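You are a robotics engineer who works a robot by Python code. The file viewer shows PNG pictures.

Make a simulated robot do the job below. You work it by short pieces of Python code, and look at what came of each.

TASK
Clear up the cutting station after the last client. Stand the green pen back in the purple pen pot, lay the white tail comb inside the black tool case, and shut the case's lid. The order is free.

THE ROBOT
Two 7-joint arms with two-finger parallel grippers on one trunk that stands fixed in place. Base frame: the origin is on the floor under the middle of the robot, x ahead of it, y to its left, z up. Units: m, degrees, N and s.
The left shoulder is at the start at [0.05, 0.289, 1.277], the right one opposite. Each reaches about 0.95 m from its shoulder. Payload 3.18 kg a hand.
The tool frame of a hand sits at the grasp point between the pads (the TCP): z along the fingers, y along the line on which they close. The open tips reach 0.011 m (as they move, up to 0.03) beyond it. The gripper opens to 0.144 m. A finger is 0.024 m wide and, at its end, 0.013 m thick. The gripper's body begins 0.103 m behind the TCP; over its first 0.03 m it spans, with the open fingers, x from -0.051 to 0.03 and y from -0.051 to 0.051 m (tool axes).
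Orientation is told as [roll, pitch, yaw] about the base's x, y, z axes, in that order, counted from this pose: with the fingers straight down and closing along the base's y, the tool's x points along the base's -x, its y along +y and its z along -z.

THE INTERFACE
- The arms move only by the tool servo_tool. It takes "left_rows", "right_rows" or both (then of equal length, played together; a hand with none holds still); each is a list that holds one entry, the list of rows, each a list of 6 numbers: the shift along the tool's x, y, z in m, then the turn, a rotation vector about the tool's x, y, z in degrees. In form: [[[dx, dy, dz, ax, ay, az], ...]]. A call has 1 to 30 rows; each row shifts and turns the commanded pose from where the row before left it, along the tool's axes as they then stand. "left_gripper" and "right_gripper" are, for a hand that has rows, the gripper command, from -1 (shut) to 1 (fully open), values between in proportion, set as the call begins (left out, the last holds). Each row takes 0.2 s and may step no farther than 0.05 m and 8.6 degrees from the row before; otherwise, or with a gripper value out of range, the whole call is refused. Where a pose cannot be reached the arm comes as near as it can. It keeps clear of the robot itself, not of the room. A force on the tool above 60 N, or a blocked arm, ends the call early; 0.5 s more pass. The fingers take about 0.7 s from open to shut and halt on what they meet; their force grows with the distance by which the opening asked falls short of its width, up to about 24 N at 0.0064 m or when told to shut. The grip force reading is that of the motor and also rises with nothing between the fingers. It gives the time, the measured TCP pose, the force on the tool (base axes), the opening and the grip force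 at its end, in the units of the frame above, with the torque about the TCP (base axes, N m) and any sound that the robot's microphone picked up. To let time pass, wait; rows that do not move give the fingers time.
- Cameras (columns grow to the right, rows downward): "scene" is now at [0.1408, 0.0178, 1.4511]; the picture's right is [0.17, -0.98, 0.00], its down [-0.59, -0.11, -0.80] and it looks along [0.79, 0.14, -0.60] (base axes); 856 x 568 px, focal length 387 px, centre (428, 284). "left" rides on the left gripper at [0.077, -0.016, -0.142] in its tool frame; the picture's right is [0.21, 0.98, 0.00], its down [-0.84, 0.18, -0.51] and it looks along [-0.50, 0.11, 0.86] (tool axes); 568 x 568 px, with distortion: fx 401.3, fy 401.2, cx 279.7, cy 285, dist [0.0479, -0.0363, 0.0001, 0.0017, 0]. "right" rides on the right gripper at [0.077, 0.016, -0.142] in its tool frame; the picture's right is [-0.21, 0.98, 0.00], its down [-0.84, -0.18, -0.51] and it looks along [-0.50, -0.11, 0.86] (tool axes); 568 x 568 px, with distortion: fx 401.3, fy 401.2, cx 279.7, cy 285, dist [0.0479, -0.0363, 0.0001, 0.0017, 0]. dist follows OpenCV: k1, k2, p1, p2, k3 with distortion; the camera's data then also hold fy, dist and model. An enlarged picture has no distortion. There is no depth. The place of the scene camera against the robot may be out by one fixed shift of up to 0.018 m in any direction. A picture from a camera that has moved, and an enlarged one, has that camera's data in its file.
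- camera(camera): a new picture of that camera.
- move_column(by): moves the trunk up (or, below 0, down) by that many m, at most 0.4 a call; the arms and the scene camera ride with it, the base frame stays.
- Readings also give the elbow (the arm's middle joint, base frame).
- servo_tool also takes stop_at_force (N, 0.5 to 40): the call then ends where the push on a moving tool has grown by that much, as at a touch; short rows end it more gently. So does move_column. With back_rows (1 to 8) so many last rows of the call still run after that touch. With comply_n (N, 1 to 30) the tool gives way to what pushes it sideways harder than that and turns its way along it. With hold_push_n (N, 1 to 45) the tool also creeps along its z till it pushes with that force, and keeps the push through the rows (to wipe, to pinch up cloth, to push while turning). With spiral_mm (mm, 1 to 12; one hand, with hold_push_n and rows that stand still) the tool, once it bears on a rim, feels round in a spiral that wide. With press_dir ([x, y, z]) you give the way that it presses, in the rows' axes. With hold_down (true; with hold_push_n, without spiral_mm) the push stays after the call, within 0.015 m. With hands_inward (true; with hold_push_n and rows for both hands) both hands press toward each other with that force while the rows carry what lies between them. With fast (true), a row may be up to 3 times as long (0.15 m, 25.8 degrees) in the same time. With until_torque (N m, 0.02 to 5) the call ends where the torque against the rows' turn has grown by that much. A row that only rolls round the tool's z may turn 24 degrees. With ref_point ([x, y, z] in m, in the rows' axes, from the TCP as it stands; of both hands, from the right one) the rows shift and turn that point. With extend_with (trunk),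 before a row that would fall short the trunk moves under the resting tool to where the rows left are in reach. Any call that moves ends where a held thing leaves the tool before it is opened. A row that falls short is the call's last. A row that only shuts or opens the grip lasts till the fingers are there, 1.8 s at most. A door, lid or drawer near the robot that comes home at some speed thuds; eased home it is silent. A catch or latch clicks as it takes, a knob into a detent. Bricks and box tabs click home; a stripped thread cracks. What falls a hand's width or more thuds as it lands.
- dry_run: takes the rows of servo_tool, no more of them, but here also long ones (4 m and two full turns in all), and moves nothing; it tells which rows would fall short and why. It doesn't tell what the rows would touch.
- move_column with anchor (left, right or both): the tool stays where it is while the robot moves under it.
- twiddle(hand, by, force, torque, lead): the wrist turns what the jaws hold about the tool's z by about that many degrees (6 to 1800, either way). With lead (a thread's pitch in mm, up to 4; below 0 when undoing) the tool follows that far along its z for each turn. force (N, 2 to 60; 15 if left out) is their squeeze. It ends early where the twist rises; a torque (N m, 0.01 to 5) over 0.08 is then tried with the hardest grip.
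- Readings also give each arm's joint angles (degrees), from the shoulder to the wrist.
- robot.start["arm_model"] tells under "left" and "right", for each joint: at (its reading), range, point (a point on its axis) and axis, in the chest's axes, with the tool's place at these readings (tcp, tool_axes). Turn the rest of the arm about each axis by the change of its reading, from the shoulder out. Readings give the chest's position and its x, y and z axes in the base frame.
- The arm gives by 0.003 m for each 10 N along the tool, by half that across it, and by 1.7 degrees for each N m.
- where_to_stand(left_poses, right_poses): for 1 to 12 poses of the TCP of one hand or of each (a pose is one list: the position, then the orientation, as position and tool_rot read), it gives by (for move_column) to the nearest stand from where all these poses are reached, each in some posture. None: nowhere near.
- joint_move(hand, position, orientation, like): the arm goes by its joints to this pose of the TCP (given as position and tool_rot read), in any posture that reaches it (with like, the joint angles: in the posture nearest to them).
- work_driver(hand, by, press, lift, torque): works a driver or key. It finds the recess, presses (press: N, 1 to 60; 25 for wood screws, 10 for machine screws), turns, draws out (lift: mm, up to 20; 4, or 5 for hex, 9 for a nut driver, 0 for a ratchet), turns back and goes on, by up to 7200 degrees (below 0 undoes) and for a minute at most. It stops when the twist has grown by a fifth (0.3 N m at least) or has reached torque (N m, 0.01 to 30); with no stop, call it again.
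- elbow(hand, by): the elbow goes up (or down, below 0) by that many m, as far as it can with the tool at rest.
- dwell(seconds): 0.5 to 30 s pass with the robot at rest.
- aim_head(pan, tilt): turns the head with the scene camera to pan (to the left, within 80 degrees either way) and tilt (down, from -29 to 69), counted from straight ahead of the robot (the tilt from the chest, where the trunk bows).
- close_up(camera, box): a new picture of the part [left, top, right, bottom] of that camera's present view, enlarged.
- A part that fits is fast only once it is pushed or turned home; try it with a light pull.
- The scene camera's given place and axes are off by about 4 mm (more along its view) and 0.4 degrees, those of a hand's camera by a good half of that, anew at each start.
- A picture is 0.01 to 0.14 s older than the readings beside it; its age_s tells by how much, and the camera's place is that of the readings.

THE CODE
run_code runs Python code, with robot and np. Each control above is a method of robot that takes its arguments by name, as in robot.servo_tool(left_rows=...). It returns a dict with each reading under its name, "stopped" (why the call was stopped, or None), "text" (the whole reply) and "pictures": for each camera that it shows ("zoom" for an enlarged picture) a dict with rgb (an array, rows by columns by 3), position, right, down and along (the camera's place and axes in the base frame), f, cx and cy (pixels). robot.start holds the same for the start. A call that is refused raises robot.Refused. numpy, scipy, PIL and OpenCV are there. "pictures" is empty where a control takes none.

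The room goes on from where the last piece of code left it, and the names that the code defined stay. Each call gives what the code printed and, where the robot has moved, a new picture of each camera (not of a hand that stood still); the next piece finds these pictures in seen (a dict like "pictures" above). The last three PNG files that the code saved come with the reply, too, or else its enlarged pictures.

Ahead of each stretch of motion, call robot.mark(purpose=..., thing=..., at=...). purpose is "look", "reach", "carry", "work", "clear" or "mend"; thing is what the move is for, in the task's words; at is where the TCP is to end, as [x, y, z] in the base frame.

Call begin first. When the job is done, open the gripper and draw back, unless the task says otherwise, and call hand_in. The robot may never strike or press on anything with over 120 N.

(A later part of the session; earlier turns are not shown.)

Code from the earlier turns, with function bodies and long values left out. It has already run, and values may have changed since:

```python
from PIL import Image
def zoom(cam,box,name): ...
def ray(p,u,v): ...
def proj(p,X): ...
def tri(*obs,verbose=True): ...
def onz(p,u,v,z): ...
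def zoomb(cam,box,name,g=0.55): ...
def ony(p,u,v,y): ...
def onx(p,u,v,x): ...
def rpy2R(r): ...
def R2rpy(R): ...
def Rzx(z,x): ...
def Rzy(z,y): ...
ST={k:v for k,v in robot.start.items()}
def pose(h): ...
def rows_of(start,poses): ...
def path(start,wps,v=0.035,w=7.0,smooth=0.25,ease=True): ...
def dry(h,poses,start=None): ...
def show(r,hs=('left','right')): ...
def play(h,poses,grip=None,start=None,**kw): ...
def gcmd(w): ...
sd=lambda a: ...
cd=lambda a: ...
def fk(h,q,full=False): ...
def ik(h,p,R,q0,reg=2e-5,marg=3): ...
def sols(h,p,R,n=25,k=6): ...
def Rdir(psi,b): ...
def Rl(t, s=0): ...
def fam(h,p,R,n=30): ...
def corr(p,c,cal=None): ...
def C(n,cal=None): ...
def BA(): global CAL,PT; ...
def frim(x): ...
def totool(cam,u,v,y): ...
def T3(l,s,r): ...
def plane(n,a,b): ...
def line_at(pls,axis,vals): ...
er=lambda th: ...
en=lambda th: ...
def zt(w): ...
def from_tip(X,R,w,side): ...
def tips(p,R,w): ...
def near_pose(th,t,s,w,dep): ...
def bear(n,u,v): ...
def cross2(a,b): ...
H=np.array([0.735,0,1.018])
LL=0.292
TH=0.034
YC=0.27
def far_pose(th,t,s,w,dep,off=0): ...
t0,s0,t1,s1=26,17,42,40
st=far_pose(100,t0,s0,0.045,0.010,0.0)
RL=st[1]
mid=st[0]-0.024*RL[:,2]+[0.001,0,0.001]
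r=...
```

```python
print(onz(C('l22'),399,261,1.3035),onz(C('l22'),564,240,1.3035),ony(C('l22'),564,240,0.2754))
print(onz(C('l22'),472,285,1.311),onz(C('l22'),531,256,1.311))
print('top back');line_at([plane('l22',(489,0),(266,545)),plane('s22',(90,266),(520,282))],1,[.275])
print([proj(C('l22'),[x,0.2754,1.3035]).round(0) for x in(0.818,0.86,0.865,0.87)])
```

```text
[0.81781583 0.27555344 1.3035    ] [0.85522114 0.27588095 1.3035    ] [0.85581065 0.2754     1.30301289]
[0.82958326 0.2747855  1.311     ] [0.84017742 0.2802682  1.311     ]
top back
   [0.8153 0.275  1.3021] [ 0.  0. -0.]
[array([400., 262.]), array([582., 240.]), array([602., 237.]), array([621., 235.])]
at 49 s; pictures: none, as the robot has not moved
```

```python
p,R=pose('left')
P=[(p+[0.0025,0,0],R),(p+[0.004,0,-0.002],R),(p+[0.0043,0,-0.005],R),(p+[0.0045,0,-0.008],R),(p+[0.0045,0,-0.0115],R)]
robot.mark(purpose="reach",thing="black tool case's lid",at=P[-1][0].round(3).tolist())
r=play('left',P,stop_at_force=3)
print(tips(*pose('left'),0.045))
zoomb('left',[200,130,420,350],'l23',0.55);zoomb('scene',[260,40,440,160],'s23',0.6)
```

```text
t 51.0 stopped None
left ('position', [0.7898, 0.2715, 1.3107]) ('tool_rot', [27.0, -15.1, -97.5]) ('ft_force', [1.4, -0.1, 0.9]) ('torque', [0.02, -0.03, -0.02]) ('opening', 0.0452) ('grip_force', 0.4) ('joint angles', [109.8, 22.4, -84.8, 37.2, -110.1, 100.0, 72.7]) ('elbow', [0.3785, 0.3996, 1.3974])
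left joints allow a turn about the tool's z of [240.0, -100.0]
[array([0.78263354, 0.27500703, 1.27405518]), array([0.82308047, 0.27505001, 1.29377938])]
l23 (568, 568, 3) {'position': array([0.7256, 0.3859, 1.4054]), 'right': array([0.9054, 0.2024, 0.3732]), 'down': array([-0.1559, -0.6591,  0.7357]), 'along': array([ 0.395 , -0.7243, -0.5651]), 'f': 1041.3, 'cx': 206.4, 'cy': 399.6, 'age_s': 0.019}
s23 (568, 856, 3) {'position': array([0.1407, 0.0179, 1.451 ]), 'right': array([ 0.1744, -0.9847,  0.0001]), 'down': array([-0.5938, -0.1053, -0.7977]), 'along': array([ 0.7855,  0.1391, -0.6031]), 'f': 1833.6, 'cx': 797.2, 'cy': 1154.9, 'age_s': 0.022}
at 51 s; pictures: scene, left, l23.png, s23.png
```

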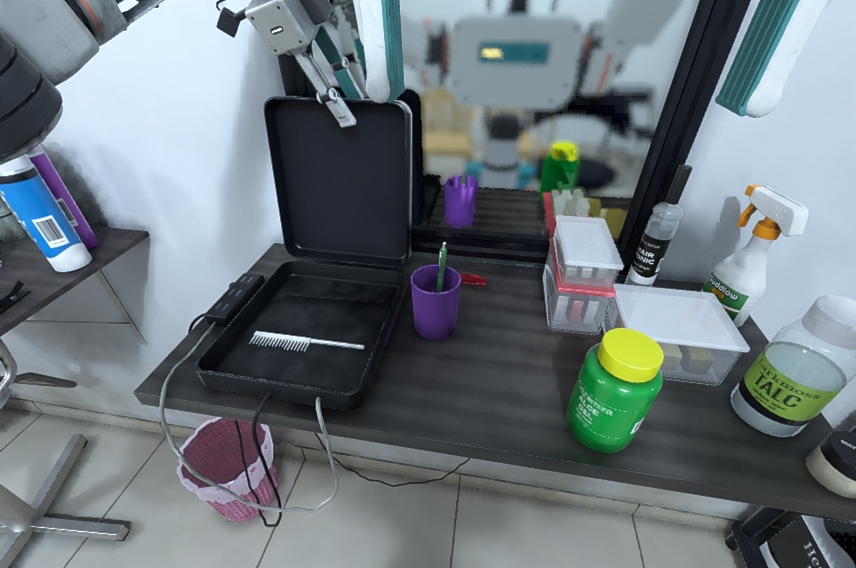

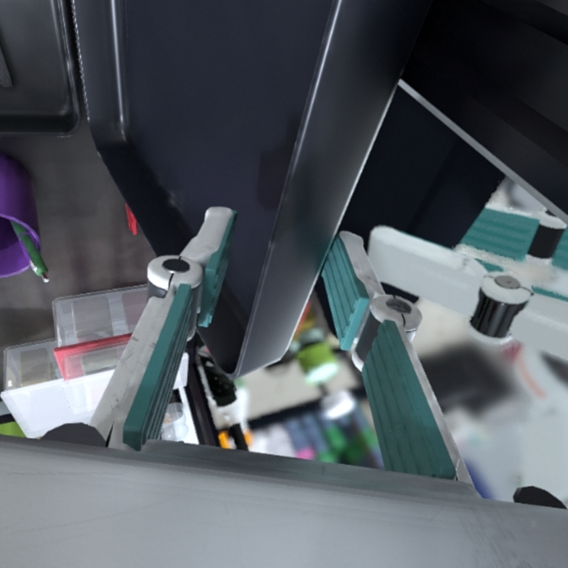

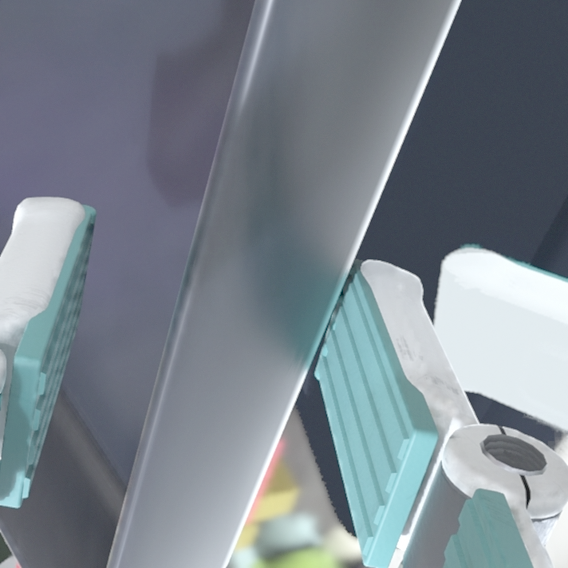

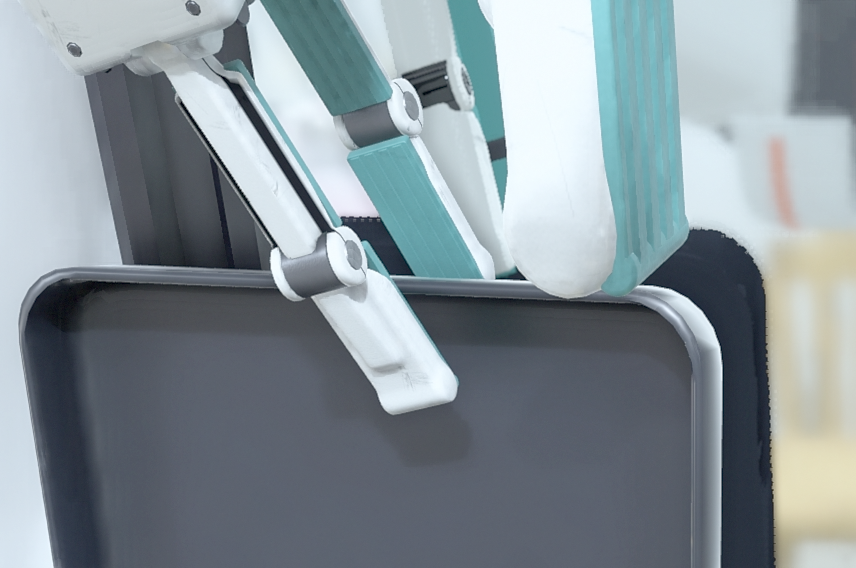

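```python
LL=0.293;YC=0.274
depf=lambda th:np.interp(th,[72,85,94,100],[0.02,0.015,0.009,0.0062])
sf=lambda th:np.interp(th,[0,100],[s1,s0])
P=[far_pose(th,26,sf(th),0.045,depf(th)) for th in np.arange(99.1,91.5,-0.9)]
endp=near_pose(0,t1,s1,0.07,-0.004)[0]
robot.mark(purpose="work",thing="black tool case's lid",at=endp.round(3).tolist())
print(P[0][0],pose('left')[0])
r=play('left',P,stop_at_force=10)
print(tips(*pose('left'),0.045))
```

```text
[0.78516475 0.27067227 1.31160018] [0.7898 0.2715 1.3107]
t 53.3 stopped None
left ('position', [0.7505, 0.2708, 1.3155]) ('tool_rot', [27.1, -17.1, -98.3]) ('ft_force', [-0.5, 0.0, 0.5]) ('torque', [0.01, -0.02, 0.02]) ('opening', 0.0452) ('grip_force', 0.5) ('joint angles', [109.7, 31.8, -82.8, 54.8, -109.7, 99.7, 81.2]) ('elbow', [0.3552, 0.4541, 1.393])
left joints allow a turn about the tool's z of [250.0, -90.0]
[array([0.74325778, 0.27312715, 1.27877624]), array([0.7837679 , 0.27330885, 1.29836954])]
at 53 s; pictures: scene, left
```

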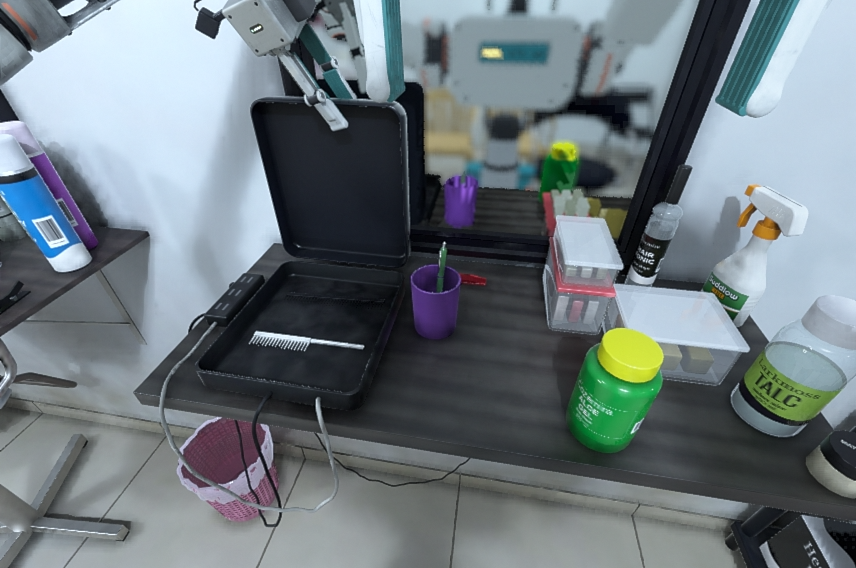

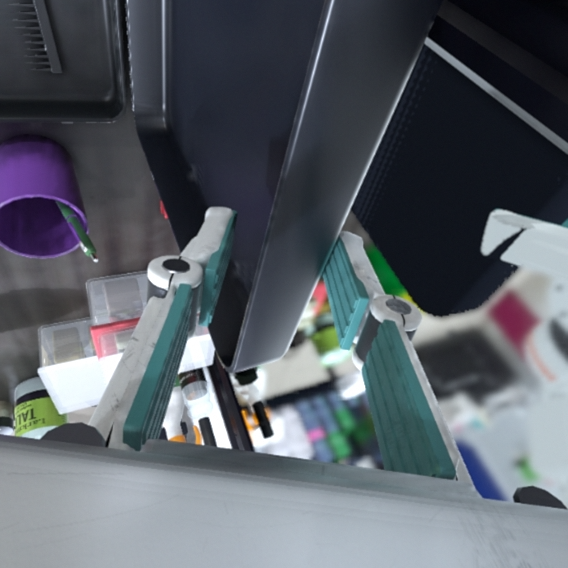

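```python
ths=[90.5,88,85,82,79,76,73,69.5,66,62.5,59,56,54]
P=[far_pose(th,26,sf(th),0.045,depf(th)) for th in ths]
r=dry('left',P)
if 'every row' in r['text']:
    r=play('left',P)
    print(tips(*pose('left'),0.045))
    zoomb('left',[170,100,420,350],'l24',0.55);zoomb('scene',[100,40,440,280],'s24',0.6)
```

```text
every row is in reach
t 56.3 stopped None
left ('position', [0.5672, 0.2767, 1.2768]) ('tool_rot', [29.1, -24.3, -103.2]) ('ft_force', [0.0, 0.3, -1.5]) ('torque', [0.0, 0.0, 0.03]) ('opening', 0.0449) ('grip_force', 0.1) ('joint angles', [101.3, 61.6, -72.1, 105.2, -102.9, 93.0, 103.2]) ('elbow', [0.2444, 0.5953, 1.3261])
left joints allow a turn about the tool's z of [270.0, -70.0]
[array([0.56029162, 0.27477226, 1.23998889]), array([0.60062903, 0.27456164, 1.25993503])]
l24 (568, 568, 3) {'position': array([0.5135, 0.4097, 1.3493]), 'right': array([0.9196, 0.1826, 0.3477]), 'down': array([-0.2131, -0.5116,  0.8324]), 'along': array([ 0.3299, -0.8396, -0.4315]), 'f': 917.2, 'cx': 249.8, 'cy': 419.4, 'age_s': 0.046}
s24 (568, 856, 3) {'position': array([0.1408, 0.0179, 1.4509]), 'right': array([ 0.1744, -0.9847,  0.0001]), 'down': array([-0.5939, -0.1053, -0.7977]), 'along': array([ 0.7854,  0.139 , -0.6031]), 'f': 916.8, 'cx': 801.9, 'cy': 577.5, 'age_s': 0.015}
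at 56 s; pictures: scene, left, l24.png, s24.png
```

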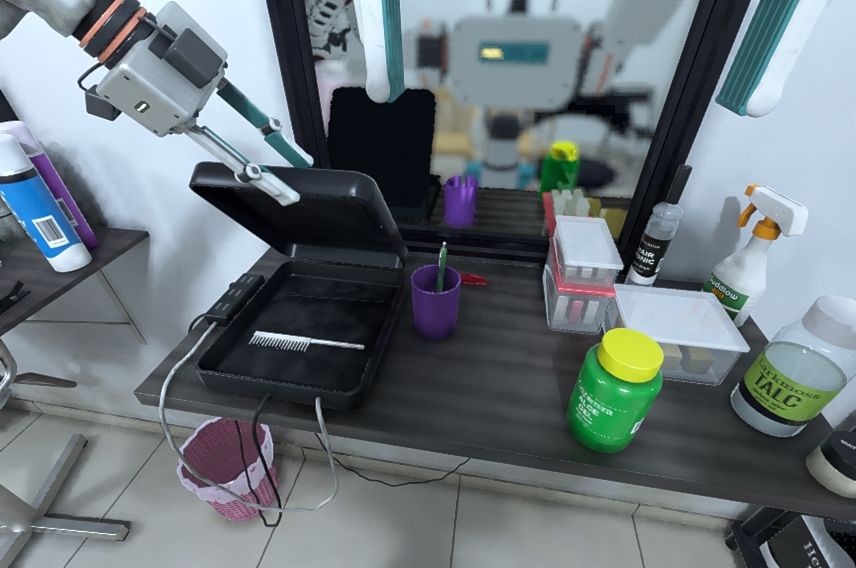

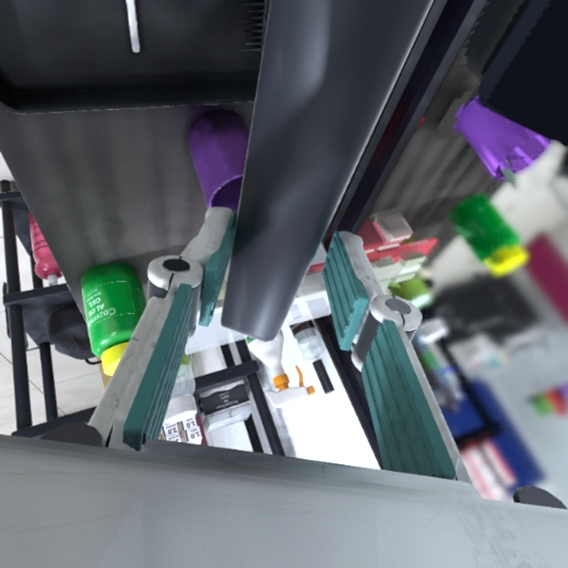

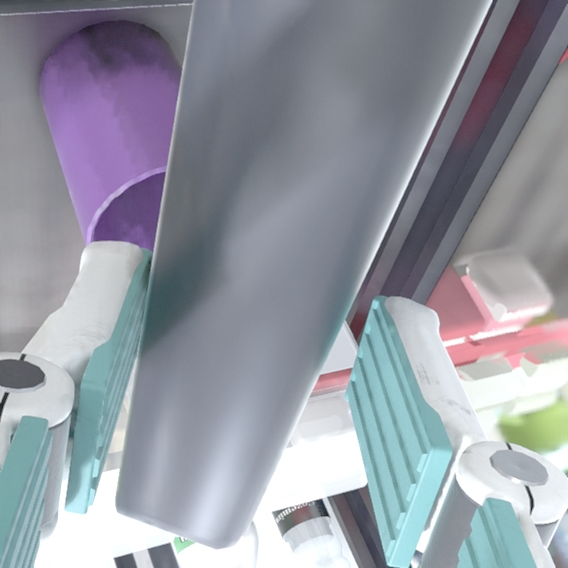

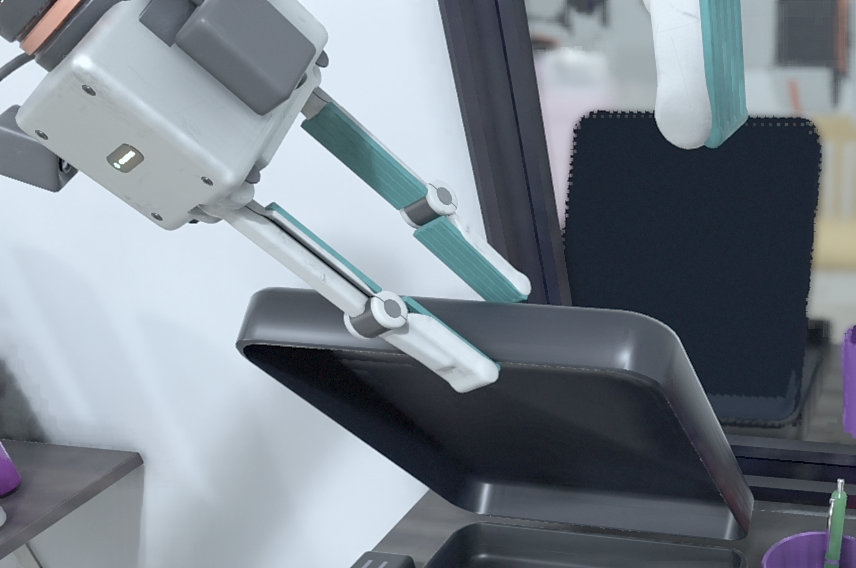

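```python
print('rim');line_at([plane('l24',(194,0),(117,500)),plane('s24',(260,343),(620,372))],1,[.275])
p,R=pose('left');N=tips(p,R,0.045)[0];print(N,np.linalg.norm((N-H)[[0,2]]),np.degrees(np.arctan2(N[2]-H[2],H[0]-N[0])))
print('base front rim outer',onz(C('s18'),300,449,1.016),onz(C('s18'),480,477,1.016),'inner',onz(C('s18'),480,464,1.016),'bottom',onz(C('s18'),400,513,0.981))
for w in (0.066,):
    tf=lambda th:np.interp(th,[5,52],[t1,26])
    ths=[49,46,42.5,39,35.5,32,28.5,25,21.5,18,15,12,9.5,7.5,6.2]
    P=[near_pose(th,tf(th),sf(th),w,np.interp(th,[6,15,45,52],[0.009,0.012,0.014,0.012])) for th in ths]
    dry('left',P+[near_pose(0,t1,s1,w,-0.005)])
    print(np.array([np.r_[a_,tips(a_,B,w)[0],tips(a_,B,w)[1]] for a_,B in P]).round(3))
```

```text
rim
   [0.5562 0.275  1.2486] [0. 0. 0.]
[0.56029162 0.27477226 1.23998889] 0.28249262669356234 51.79675597601051
base front rim outer [0.44002701 0.29848632 1.016     ] [0.43968763 0.21999142 1.016     ] inner [0.44572746 0.22250607 1.016     ] bottom [0.44044107 0.26253962 0.981     ]
every row is in reach
[[0.565 0.276 1.268 0.549 0.274 1.227 0.608 0.274 1.257]
 [0.554 0.276 1.257 0.538 0.274 1.216 0.596 0.274 1.247]
 [0.541 0.277 1.244 0.526 0.274 1.203 0.584 0.274 1.235]
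 [0.529 0.277 1.231 0.515 0.274 1.19  0.572 0.274 1.223]
 [0.517 0.277 1.217 0.504 0.274 1.176 0.56  0.274 1.21 ]
 [0.507 0.278 1.203 0.494 0.274 1.161 0.55  0.274 1.197]
 [0.497 0.278 1.188 0.486 0.274 1.146 0.54  0.274 1.183]
 [0.489 0.279 1.172 0.478 0.274 1.13  0.532 0.274 1.168]
 [0.481 0.279 1.156 0.471 0.274 1.114 0.524 0.274 1.153]
 [0.474 0.279 1.139 0.465 0.274 1.097 0.518 0.274 1.137]
 [0.47  0.28  1.125 0.461 0.274 1.082 0.513 0.274 1.123]
 [0.465 0.28  1.111 0.457 0.274 1.068 0.508 0.274 1.11 ]
 [0.462 0.28  1.099 0.455 0.274 1.056 0.505 0.274 1.099]
 [0.459 0.281 1.089 0.453 0.274 1.047 0.503 0.274 1.09 ]
 [0.458 0.281 1.083 0.452 0.274 1.04  0.501 0.274 1.084]]
at 56 s; pictures: scene
```

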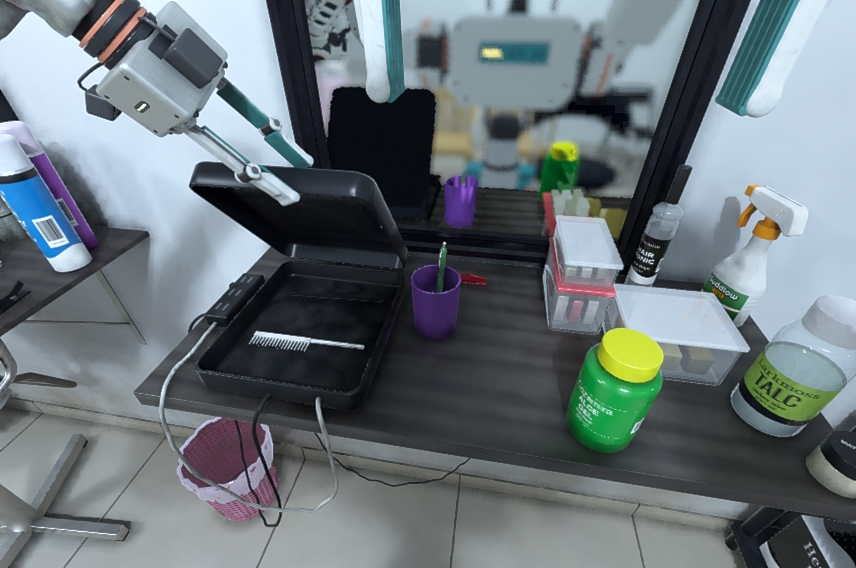

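```python
w=0.066
P=[near_pose(th,tf(th),sf(th),w,np.interp(th,[6,15,35,52],[0.009,0.012,0.015,0.015])) for th in ths]
robot.mark(purpose="work",thing="black tool case's lid",at=near_pose(0,t1,s1,w,-0.005)[0].round(3).tolist())
r=play('left',P,grip=gcmd(w))
print(tips(*pose('left'),w))
zoomb('left',[110,90,410,390],'l25',0.55);zoomb('scene',[170,290,400,440],'s25',0.6)
```

```text
t 59.7 stopped None
left ('position', [0.4584, 0.279, 1.0818]) ('tool_rot', [48.4, -27.8, -117.7]) ('ft_force', [-0.1, -0.2, -0.1]) ('torque', [0.02, 0.04, 0.02]) ('opening', 0.066) ('grip_force', 0.9) ('joint angles', [68.6, 91.2, -78.5, 136.6, -98.3, 33.8, 107.7]) ('elbow', [0.0701, 0.6512, 1.2723])
left joints allow a turn about the tool's z of [280.0, -60.0]
[array([0.45196461, 0.27233874, 1.03921026]), array([0.50146169, 0.27235008, 1.08286847])]
l25 (568, 568, 3) {'position': array([0.4037, 0.4285, 1.1187]), 'right': array([0.8203, 0.1632, 0.5481]), 'down': array([-0.4735, -0.3441,  0.8109]), 'along': array([ 0.3209, -0.9247, -0.2049]), 'f': 764.6, 'cx': 321.3, 'cy': 368.3, 'age_s': 0.019}
s25 (568, 856, 3) {'position': array([0.1407, 0.0177, 1.4509]), 'right': array([ 0.1744, -0.9847,  0.    ]), 'down': array([-0.5938, -0.1052, -0.7977]), 'along': array([ 0.7854,  0.1391, -0.6031]), 'f': 1441.7, 'cx': 960.2, 'cy': -17.5, 'age_s': 0.022}
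at 60 s; pictures: scene, left, l25.png, s25.png
```

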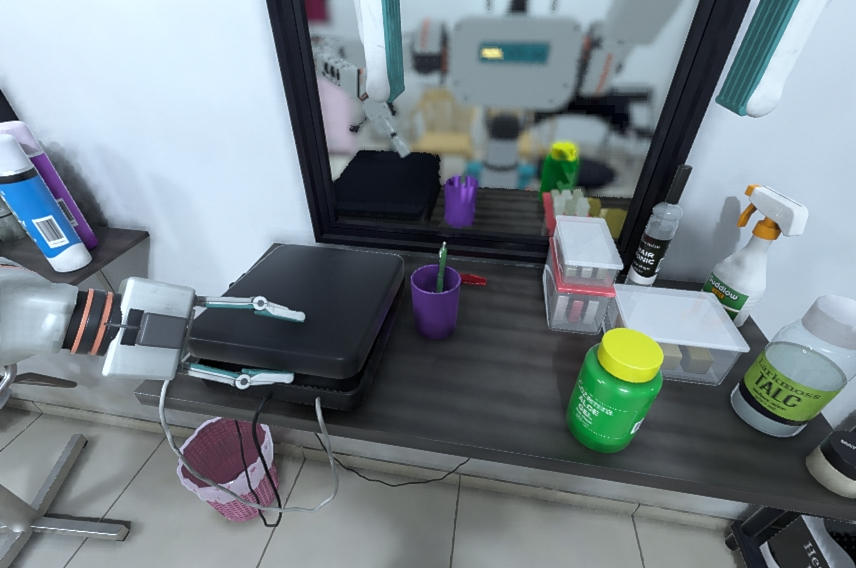

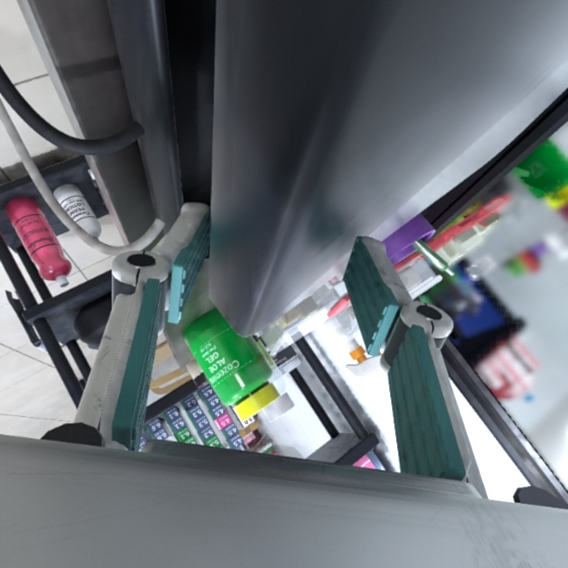

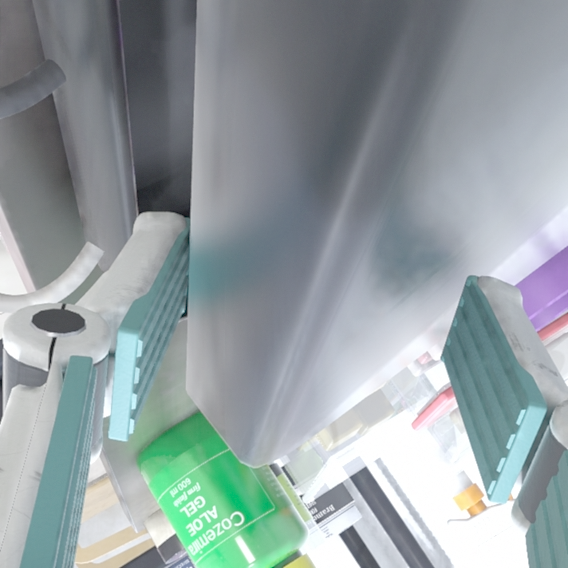

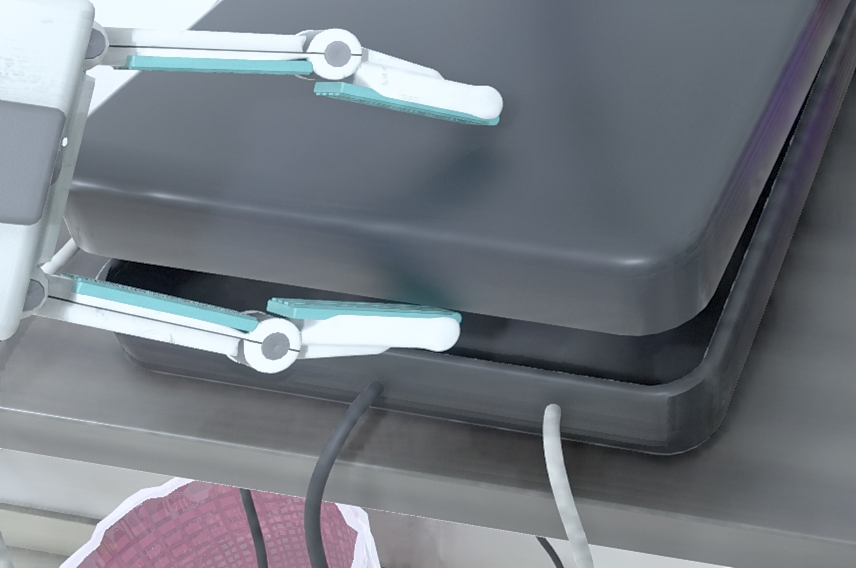

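```python
print('rim');line_at([plane('l25',(197,0),(187,385)),plane('s25',(110,258),(630,335))],1,[.275])
print('base inner');line_at([plane('l25',(118,0),(136,200)),plane('s25',(470,359),(640,384))],1,[.275])
p,R=pose('left')
P=[(from_tip(np.array([x,0.272,z]),R,w,-1),R) for x,z in[(0.451,1.035),(0.450,1.031),(0.448,1.027),(0.446,1.024),(0.444,1.022),(0.442,1.020),(0.440,1.0185),(0.437,1.018),(0.433,1.019)]]
robot.mark(purpose="work",thing="black tool case's lid",at=P[-1][0].round(3).tolist())
r=dry('left',P)
if 'every row' in r['text']:
    r=play('left',P,stop_at_force=5)
    print(tips(*pose('left'),w))
    zoomb('left',[110,90,410,390],'l26',0.55);zoomb('scene',[190,290,420,440],'s26',0.6)
```

```text
rim
   [0.4497 0.275  1.0387] [0. 0. 0.]
base inner
   [0.4497 0.275  1.0103] [0. 0. 0.]
every row is in reach
t 61.5 stopped stopped in row 7 (left hand): the force on the tool changed by as much as was asked; the commanded pose now lies on the row's line, as far along as the tool got
left ('position', [0.4502, 0.2806, 1.067]) ('tool_rot', [48.3, -28.1, -117.6]) ('ft_force', [-2.4, 1.5, -1.1]) ('torque', [0.1, 0.09, -0.04]) ('opening', 0.0666) ('grip_force', 0.6) ('joint angles', [66.6, 91.9, -79.9, 137.1, -99.6, 31.0, 108.2]) ('elbow', [0.0693, 0.6512, 1.2738])
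left joints allow a turn about the tool's z of [280.0, -60.0]
stopped in row 7 (left hand) the force on the tool changed by as much as was asked; the commanded pose now lies on the row's line, as far along as the tool got
[array([0.44360931, 0.27376574, 1.02446145]), array([0.49327163, 0.27399393, 1.067931  ])]
l26 (568, 568, 3) {'position': array([0.3965, 0.4295, 1.104 ]), 'right': array([0.8206, 0.1643, 0.5474]), 'down': array([-0.4722, -0.3445,  0.8114]), 'along': array([ 0.3219, -0.9242, -0.2051]), 'f': 764.6, 'cx': 321.3, 'cy': 368.3, 'age_s': 0.029}
s26 (568, 856, 3) {'position': array([0.1404, 0.0179, 1.4509]), 'right': array([ 0.1744, -0.9847,  0.0001]), 'down': array([-0.5937, -0.1052, -0.7978]), 'along': array([ 0.7856,  0.1391, -0.6029]), 'f': 1441.7, 'cx': 885.8, 'cy': -17.5, 'age_s': 0.032}
at 62 s; pictures: scene, left, l26.png, s26.png
```

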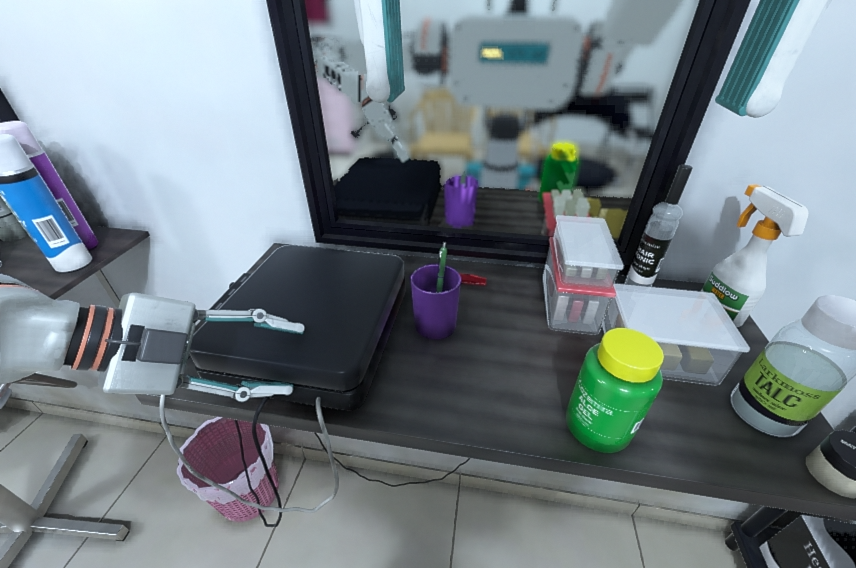

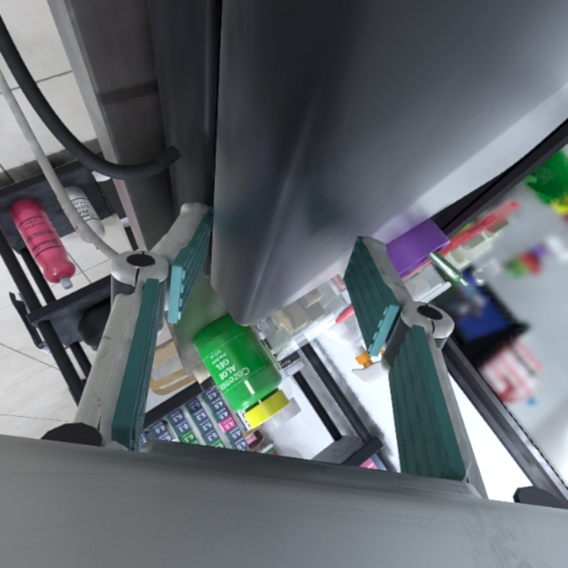

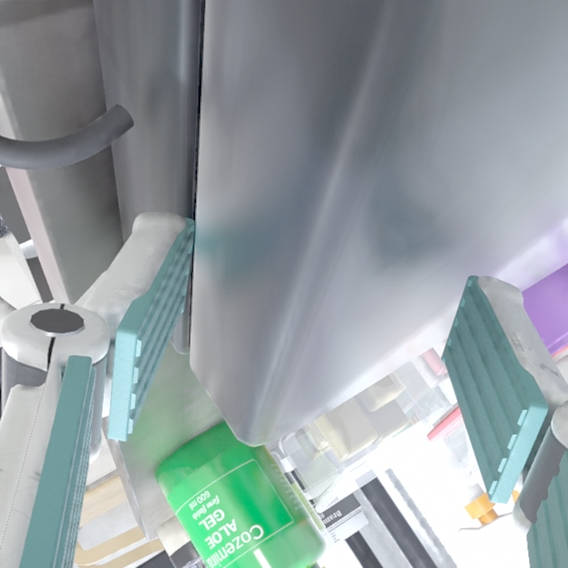

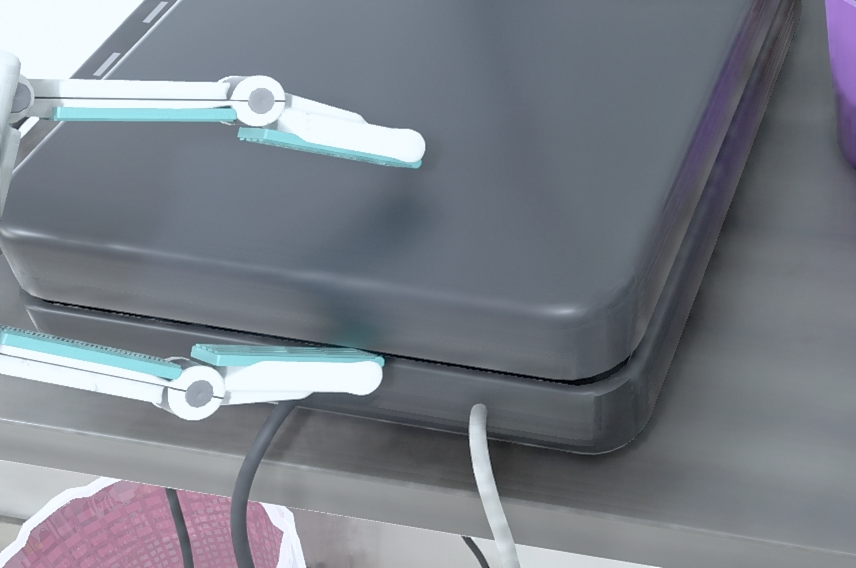

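```python
p,R=pose('left')
P=[(p+[dx,0,dz],R) for dx,dz in[(-.0015,0),(-.003,-.0005),(-.005,-.001),(-.008,-.002),(-.012,-.002)]]
robot.mark(purpose="work",thing="black tool case's lid",at=P[-1][0].round(3).tolist())
r=play('left',P)
print(r['text'][-400:])
print(tips(*pose('left'),w))
zoomb('left',[110,90,410,390],'l27',0.55);zoomb('scene',[190,290,420,440],'s27',0.6)
```

```text
t 62.9 stopped None
left ('position', [0.441, 0.28, 1.0647]) ('tool_rot', [48.6, -27.9, -117.7]) ('ft_force', [0.9, -0.3, 0.4]) ('torque', [0.0, 0.01, -0.05]) ('opening', 0.066) ('grip_force', 0.1) ('joint angles', [65.9, 93.3, -80.3, 138.6, -100.4, 29.5, 109.0]) ('elbow', [0.0584, 0.6549, 1.2794])
left joints allow a turn about the tool's z of [280.0, -60.0]
heard thud
: 0.1435
right_grip_force: 0.0
right_joint angles: [141.2, 9.1, -87.4, 83.1, -87.5, 131.1, -145.8]
right_elbow: [0.2781, -0.3164, 1.5609]
left joints allow a turn about the tool's z of: [280.0, -60.0]
trunk travel left (down, up): [-0.357, 0.013]
chest position: [0.0296, -0.0003, 1.2772]
chest axes: [[1.0, 0.0, -0.0003], [0.0, 1.0, 0.0], [0.0003, 0.0, 1.0]]
head pan, tilt: [10.0, 37.1]
heard: thud
[array([0.43465741, 0.27320142, 1.02211804]), array([0.48407032, 0.27342364, 1.06587092])]
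l27 (568, 568, 3) {'position': array([0.3869, 0.4298, 1.1012]), 'right': array([0.8173, 0.1658, 0.5518]), 'down': array([-0.4768, -0.3429,  0.8093]), 'along': array([ 0.3234, -0.9246, -0.2012]), 'f': 764.6, 'cx': 321.3, 'cy': 368.3, 'age_s': 0.025}
s27 (568, 856, 3) {'position': array([0.1406, 0.0177, 1.451 ]), 'right': array([ 0.1744, -0.9847,  0.    ]), 'down': array([-0.5938, -0.1051, -0.7977]), 'along': array([ 0.7855,  0.1391, -0.603 ]), 'f': 1441.7, 'cx': 885.8, 'cy': -17.5, 'age_s': 0.028}
at 63 s; pictures: scene, left, l27.png, s27.png
```

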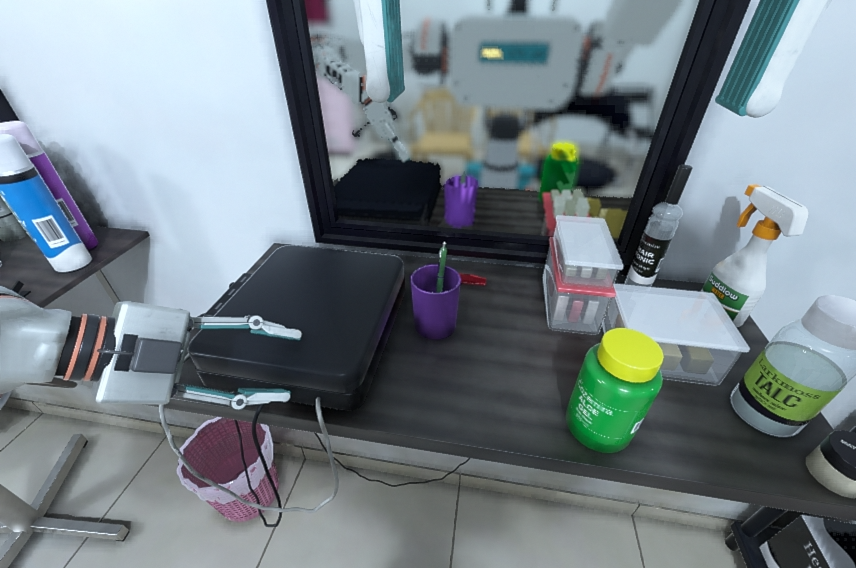

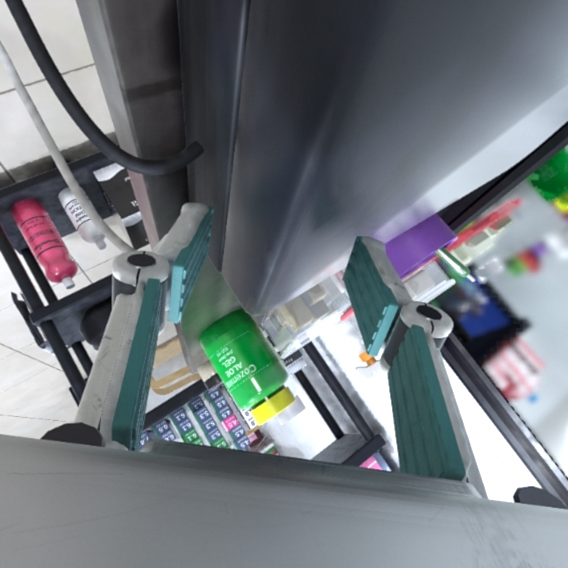

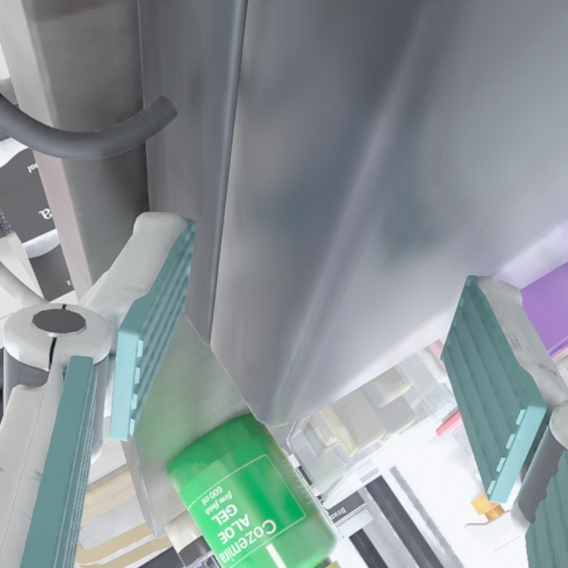

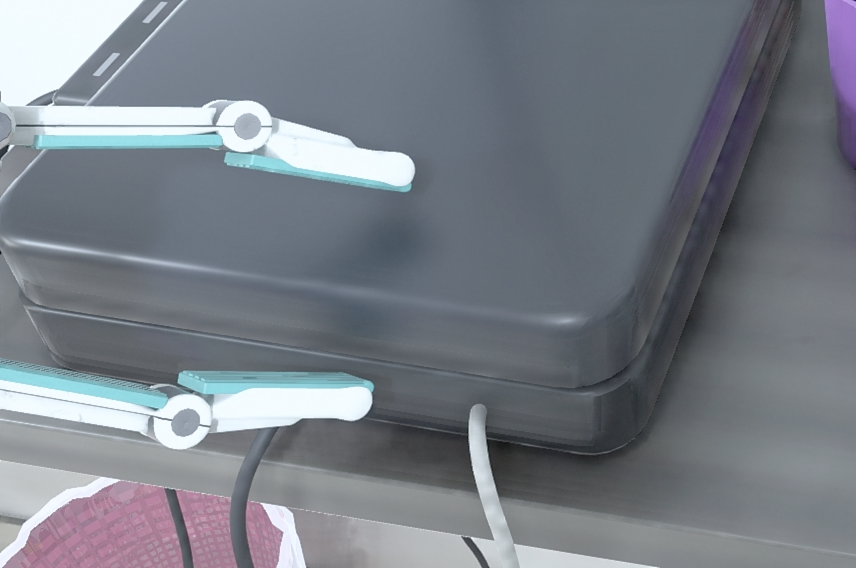

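```python
print('seam');line_at([plane('l27',(247,0),(211,345)),plane('s27',(50,308),(570,388))],1,[.275])
print('before');line_at([plane('l26',(205,0),(190,355)),plane('s26',(50,300),(570,380))],1,[.275])
zoomb('scene',[320,330,400,420],'s28',0.5);zoomb('scene',[350,240,430,340],'s29',0.5);zoomb('right',[400,140,500,240],'r5',0.5)
```

```text
seam
   [0.4137 0.275  1.0608] [ 0.  0. -0.]
before
   [0.4559 0.275  1.005 ] [0. 0. 0.]
s28 (568, 856, 3) {'position': array([0.1406, 0.0177, 1.451 ]), 'right': array([ 0.1744, -0.9847,  0.    ]), 'down': array([-0.5938, -0.1051, -0.7977]), 'along': array([ 0.7855,  0.1391, -0.603 ]), 'f': 2444.8, 'cx': 857.2, 'cy': -290.3, 'age_s': 0.028}
s29 (568, 856, 3) {'position': array([0.1406, 0.0177, 1.451 ]), 'right': array([ 0.1744, -0.9847,  0.    ]), 'down': array([-0.5938, -0.1051, -0.7977]), 'along': array([ 0.7855,  0.1391, -0.603 ]), 'f': 2200.3, 'cx': 643.8, 'cy': 249.9, 'age_s': 0.028}
r5 (568, 568, 3) {'position': array([0.2653, 0.015 , 1.5587]), 'right': array([0.2095, 0.9778, 0.0016]), 'down': array([ 0.8425, -0.1814,  0.5072]), 'along': array([ 0.4962, -0.1049, -0.8618]), 'f': 2297.3, 'cx': -678.5, 'cy': 822.1, 'age_s': 0.038}
at 63 s; pictures: s28.png, s29.png, r5.png
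```

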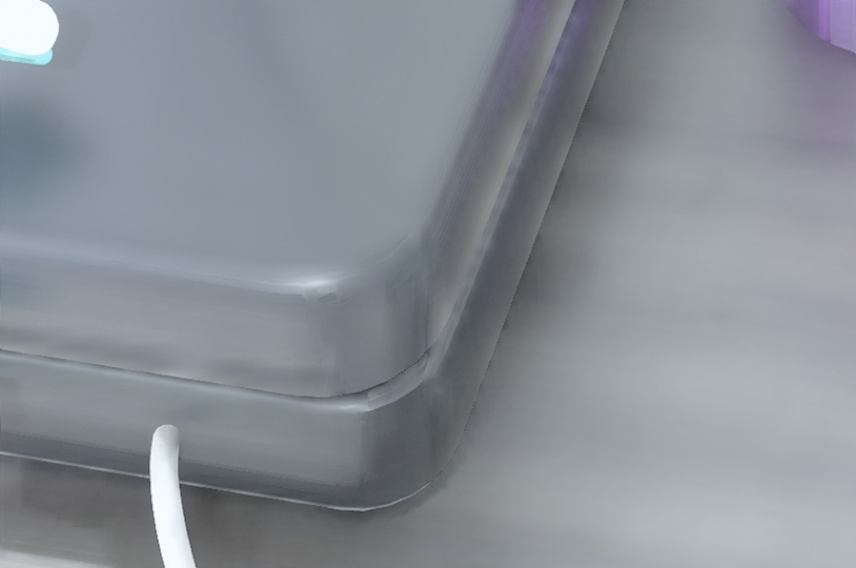

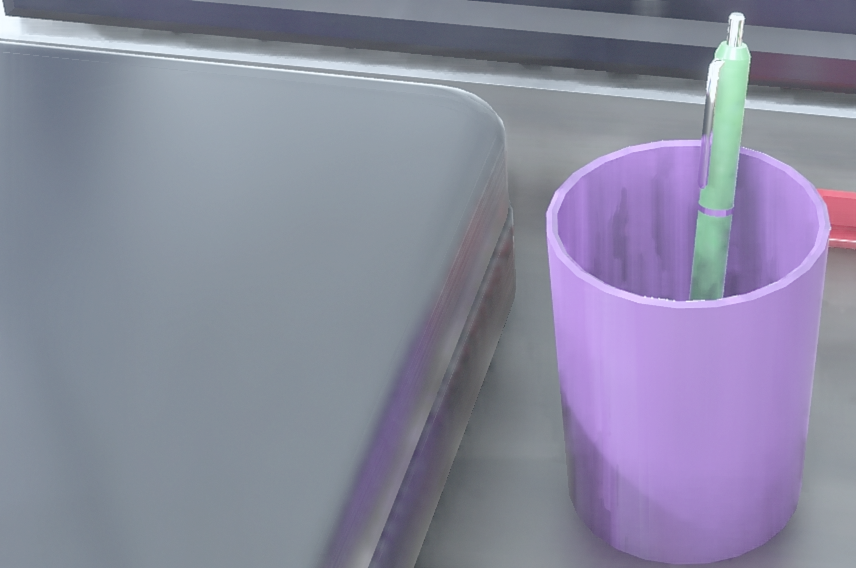

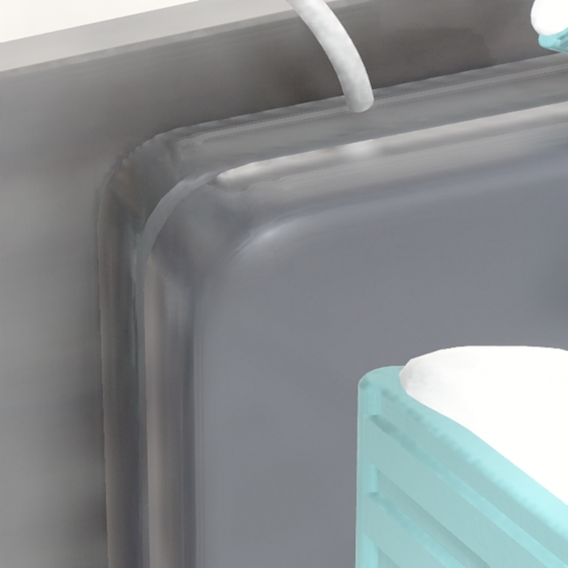

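```python
print('seam z',onx(C('s27'),430,367,0.442))
p,R=pose('left');p1=p+[-0.005,0.02,0.04];pe=np.array([0.42,0.38,1.22]);Re=Rl(22,28)
P1=path((p,R),[(p1,R)],v=0.025,ease=False);P2=path((p1,R),[(pe,Re)],v=0.035)
r=dry('left',P1+P2)
if 'every row' in r['text']:
    robot.mark(purpose="clear",thing="black tool case's lid",at=pe.tolist())
    r=play('left',P1);r=play('left',P2,start=(p1,R),grip=1)
    zoomb('scene',[170,220,500,440],'s30',0.65)
    now=robot.camera(camera='scene')['pictures']['scene']['rgb']
    Image.fromarray((now//2+robot.start['pictures']['scene']['rgb']//2).astype(np.uint8)).save('blend.png')
```

```text
seam z [0.442      0.24178355 1.01966003]
every row is in reach
t 63.8 stopped None
left ('position', [0.4357, 0.3013, 1.1032]) ('tool_rot', [48.5, -27.8, -117.7]) ('ft_force', [-0.2, 0.5, -0.4]) ('torque', [0.02, 0.01, 0.0]) ('opening', 0.066) ('grip_force', 0.0) ('joint angles', [68.9, 97.9, -75.9, 138.6, -87.8, 35.2, 98.3]) ('elbow', [0.0334, 0.653, 1.2903])
left joints allow a turn about the tool's z of [270.0, -70.0]
t 65.7 stopped None
left ('position', [0.4196, 0.3807, 1.2194]) ('tool_rot', [24.6, -25.9, -101.6]) ('ft_force', [0.6, -0.1, 0.1]) ('torque', [-0.03, -0.02, -0.01]) ('opening', 0.1441) ('grip_force', 0.1) ('joint angles', [78.0, 91.9, -51.6, 123.8, -90.5, 93.5, 92.3]) ('elbow', [0.0654, 0.6528, 1.2912])
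left joints allow a turn about the tool's z of [260.0, -80.0]
s30 (568, 856, 3) {'position': array([0.1408, 0.0178, 1.4509]), 'right': array([ 0.1744, -0.9847,  0.    ]), 'down': array([-0.5939, -0.1052, -0.7977]), 'along': array([ 0.7854,  0.1391, -0.6031]), 'f': 1000.1, 'cx': 668.1, 'cy': 165.2, 'age_s': 0.017}
at 66 s; pictures: scene, left, s30.png, blend.png
```

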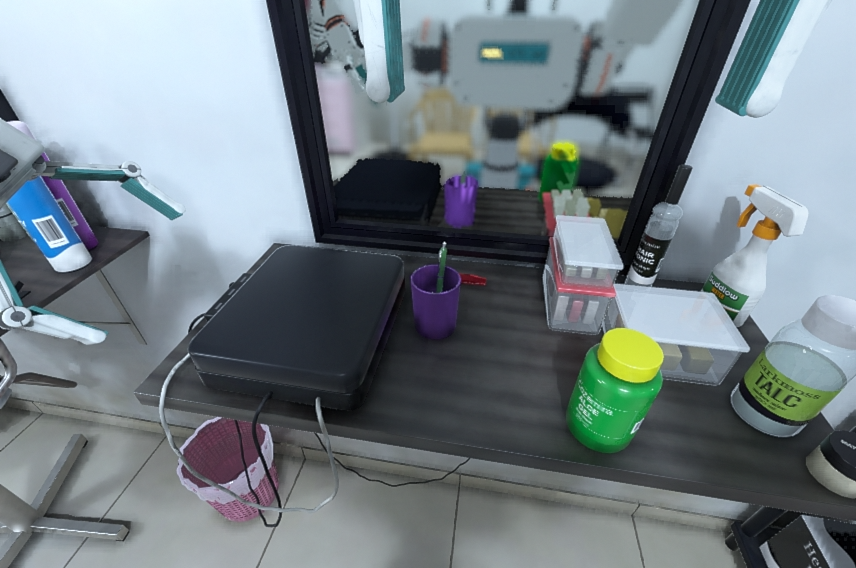

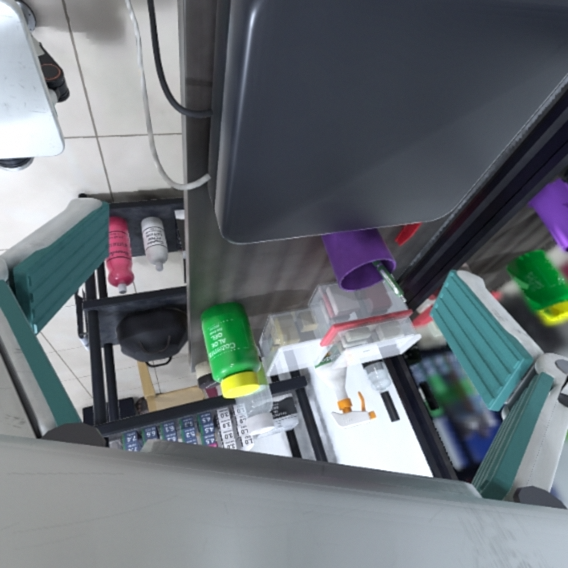

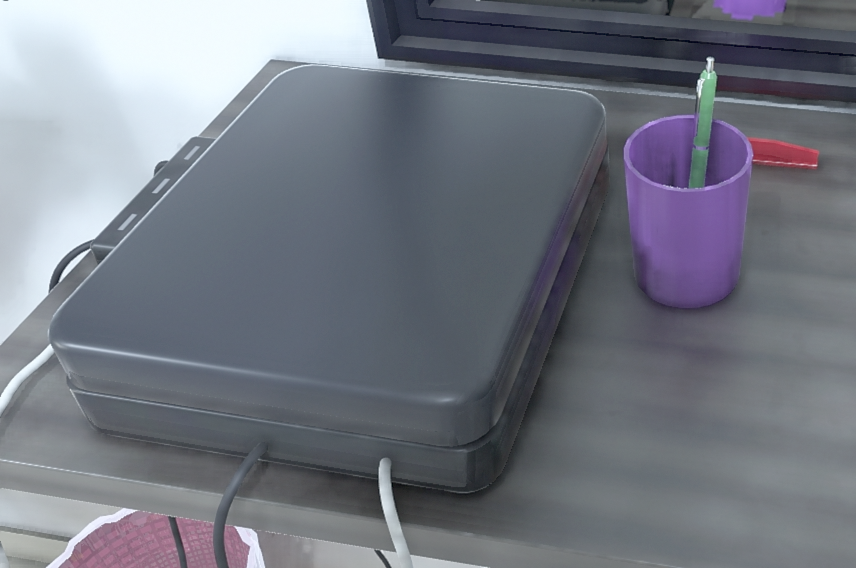

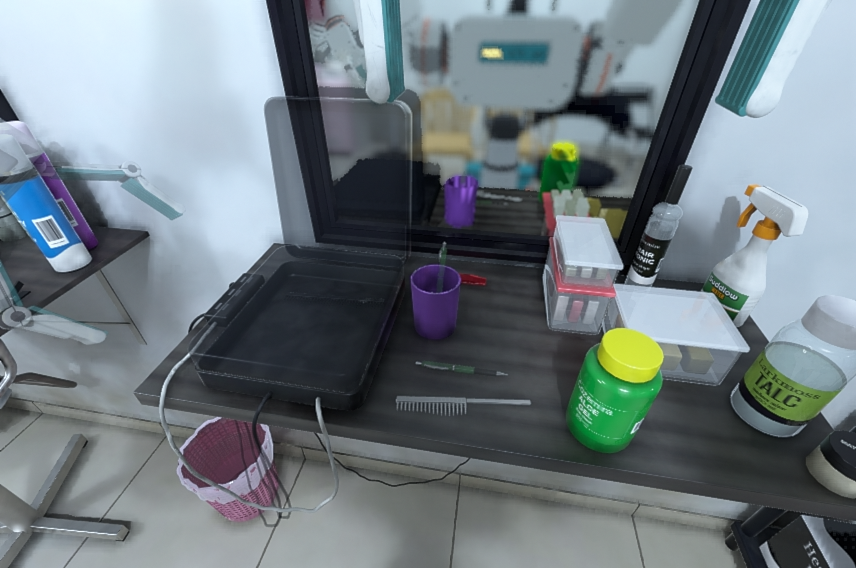

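Request:
hand_in()

```text
Handed in.
```

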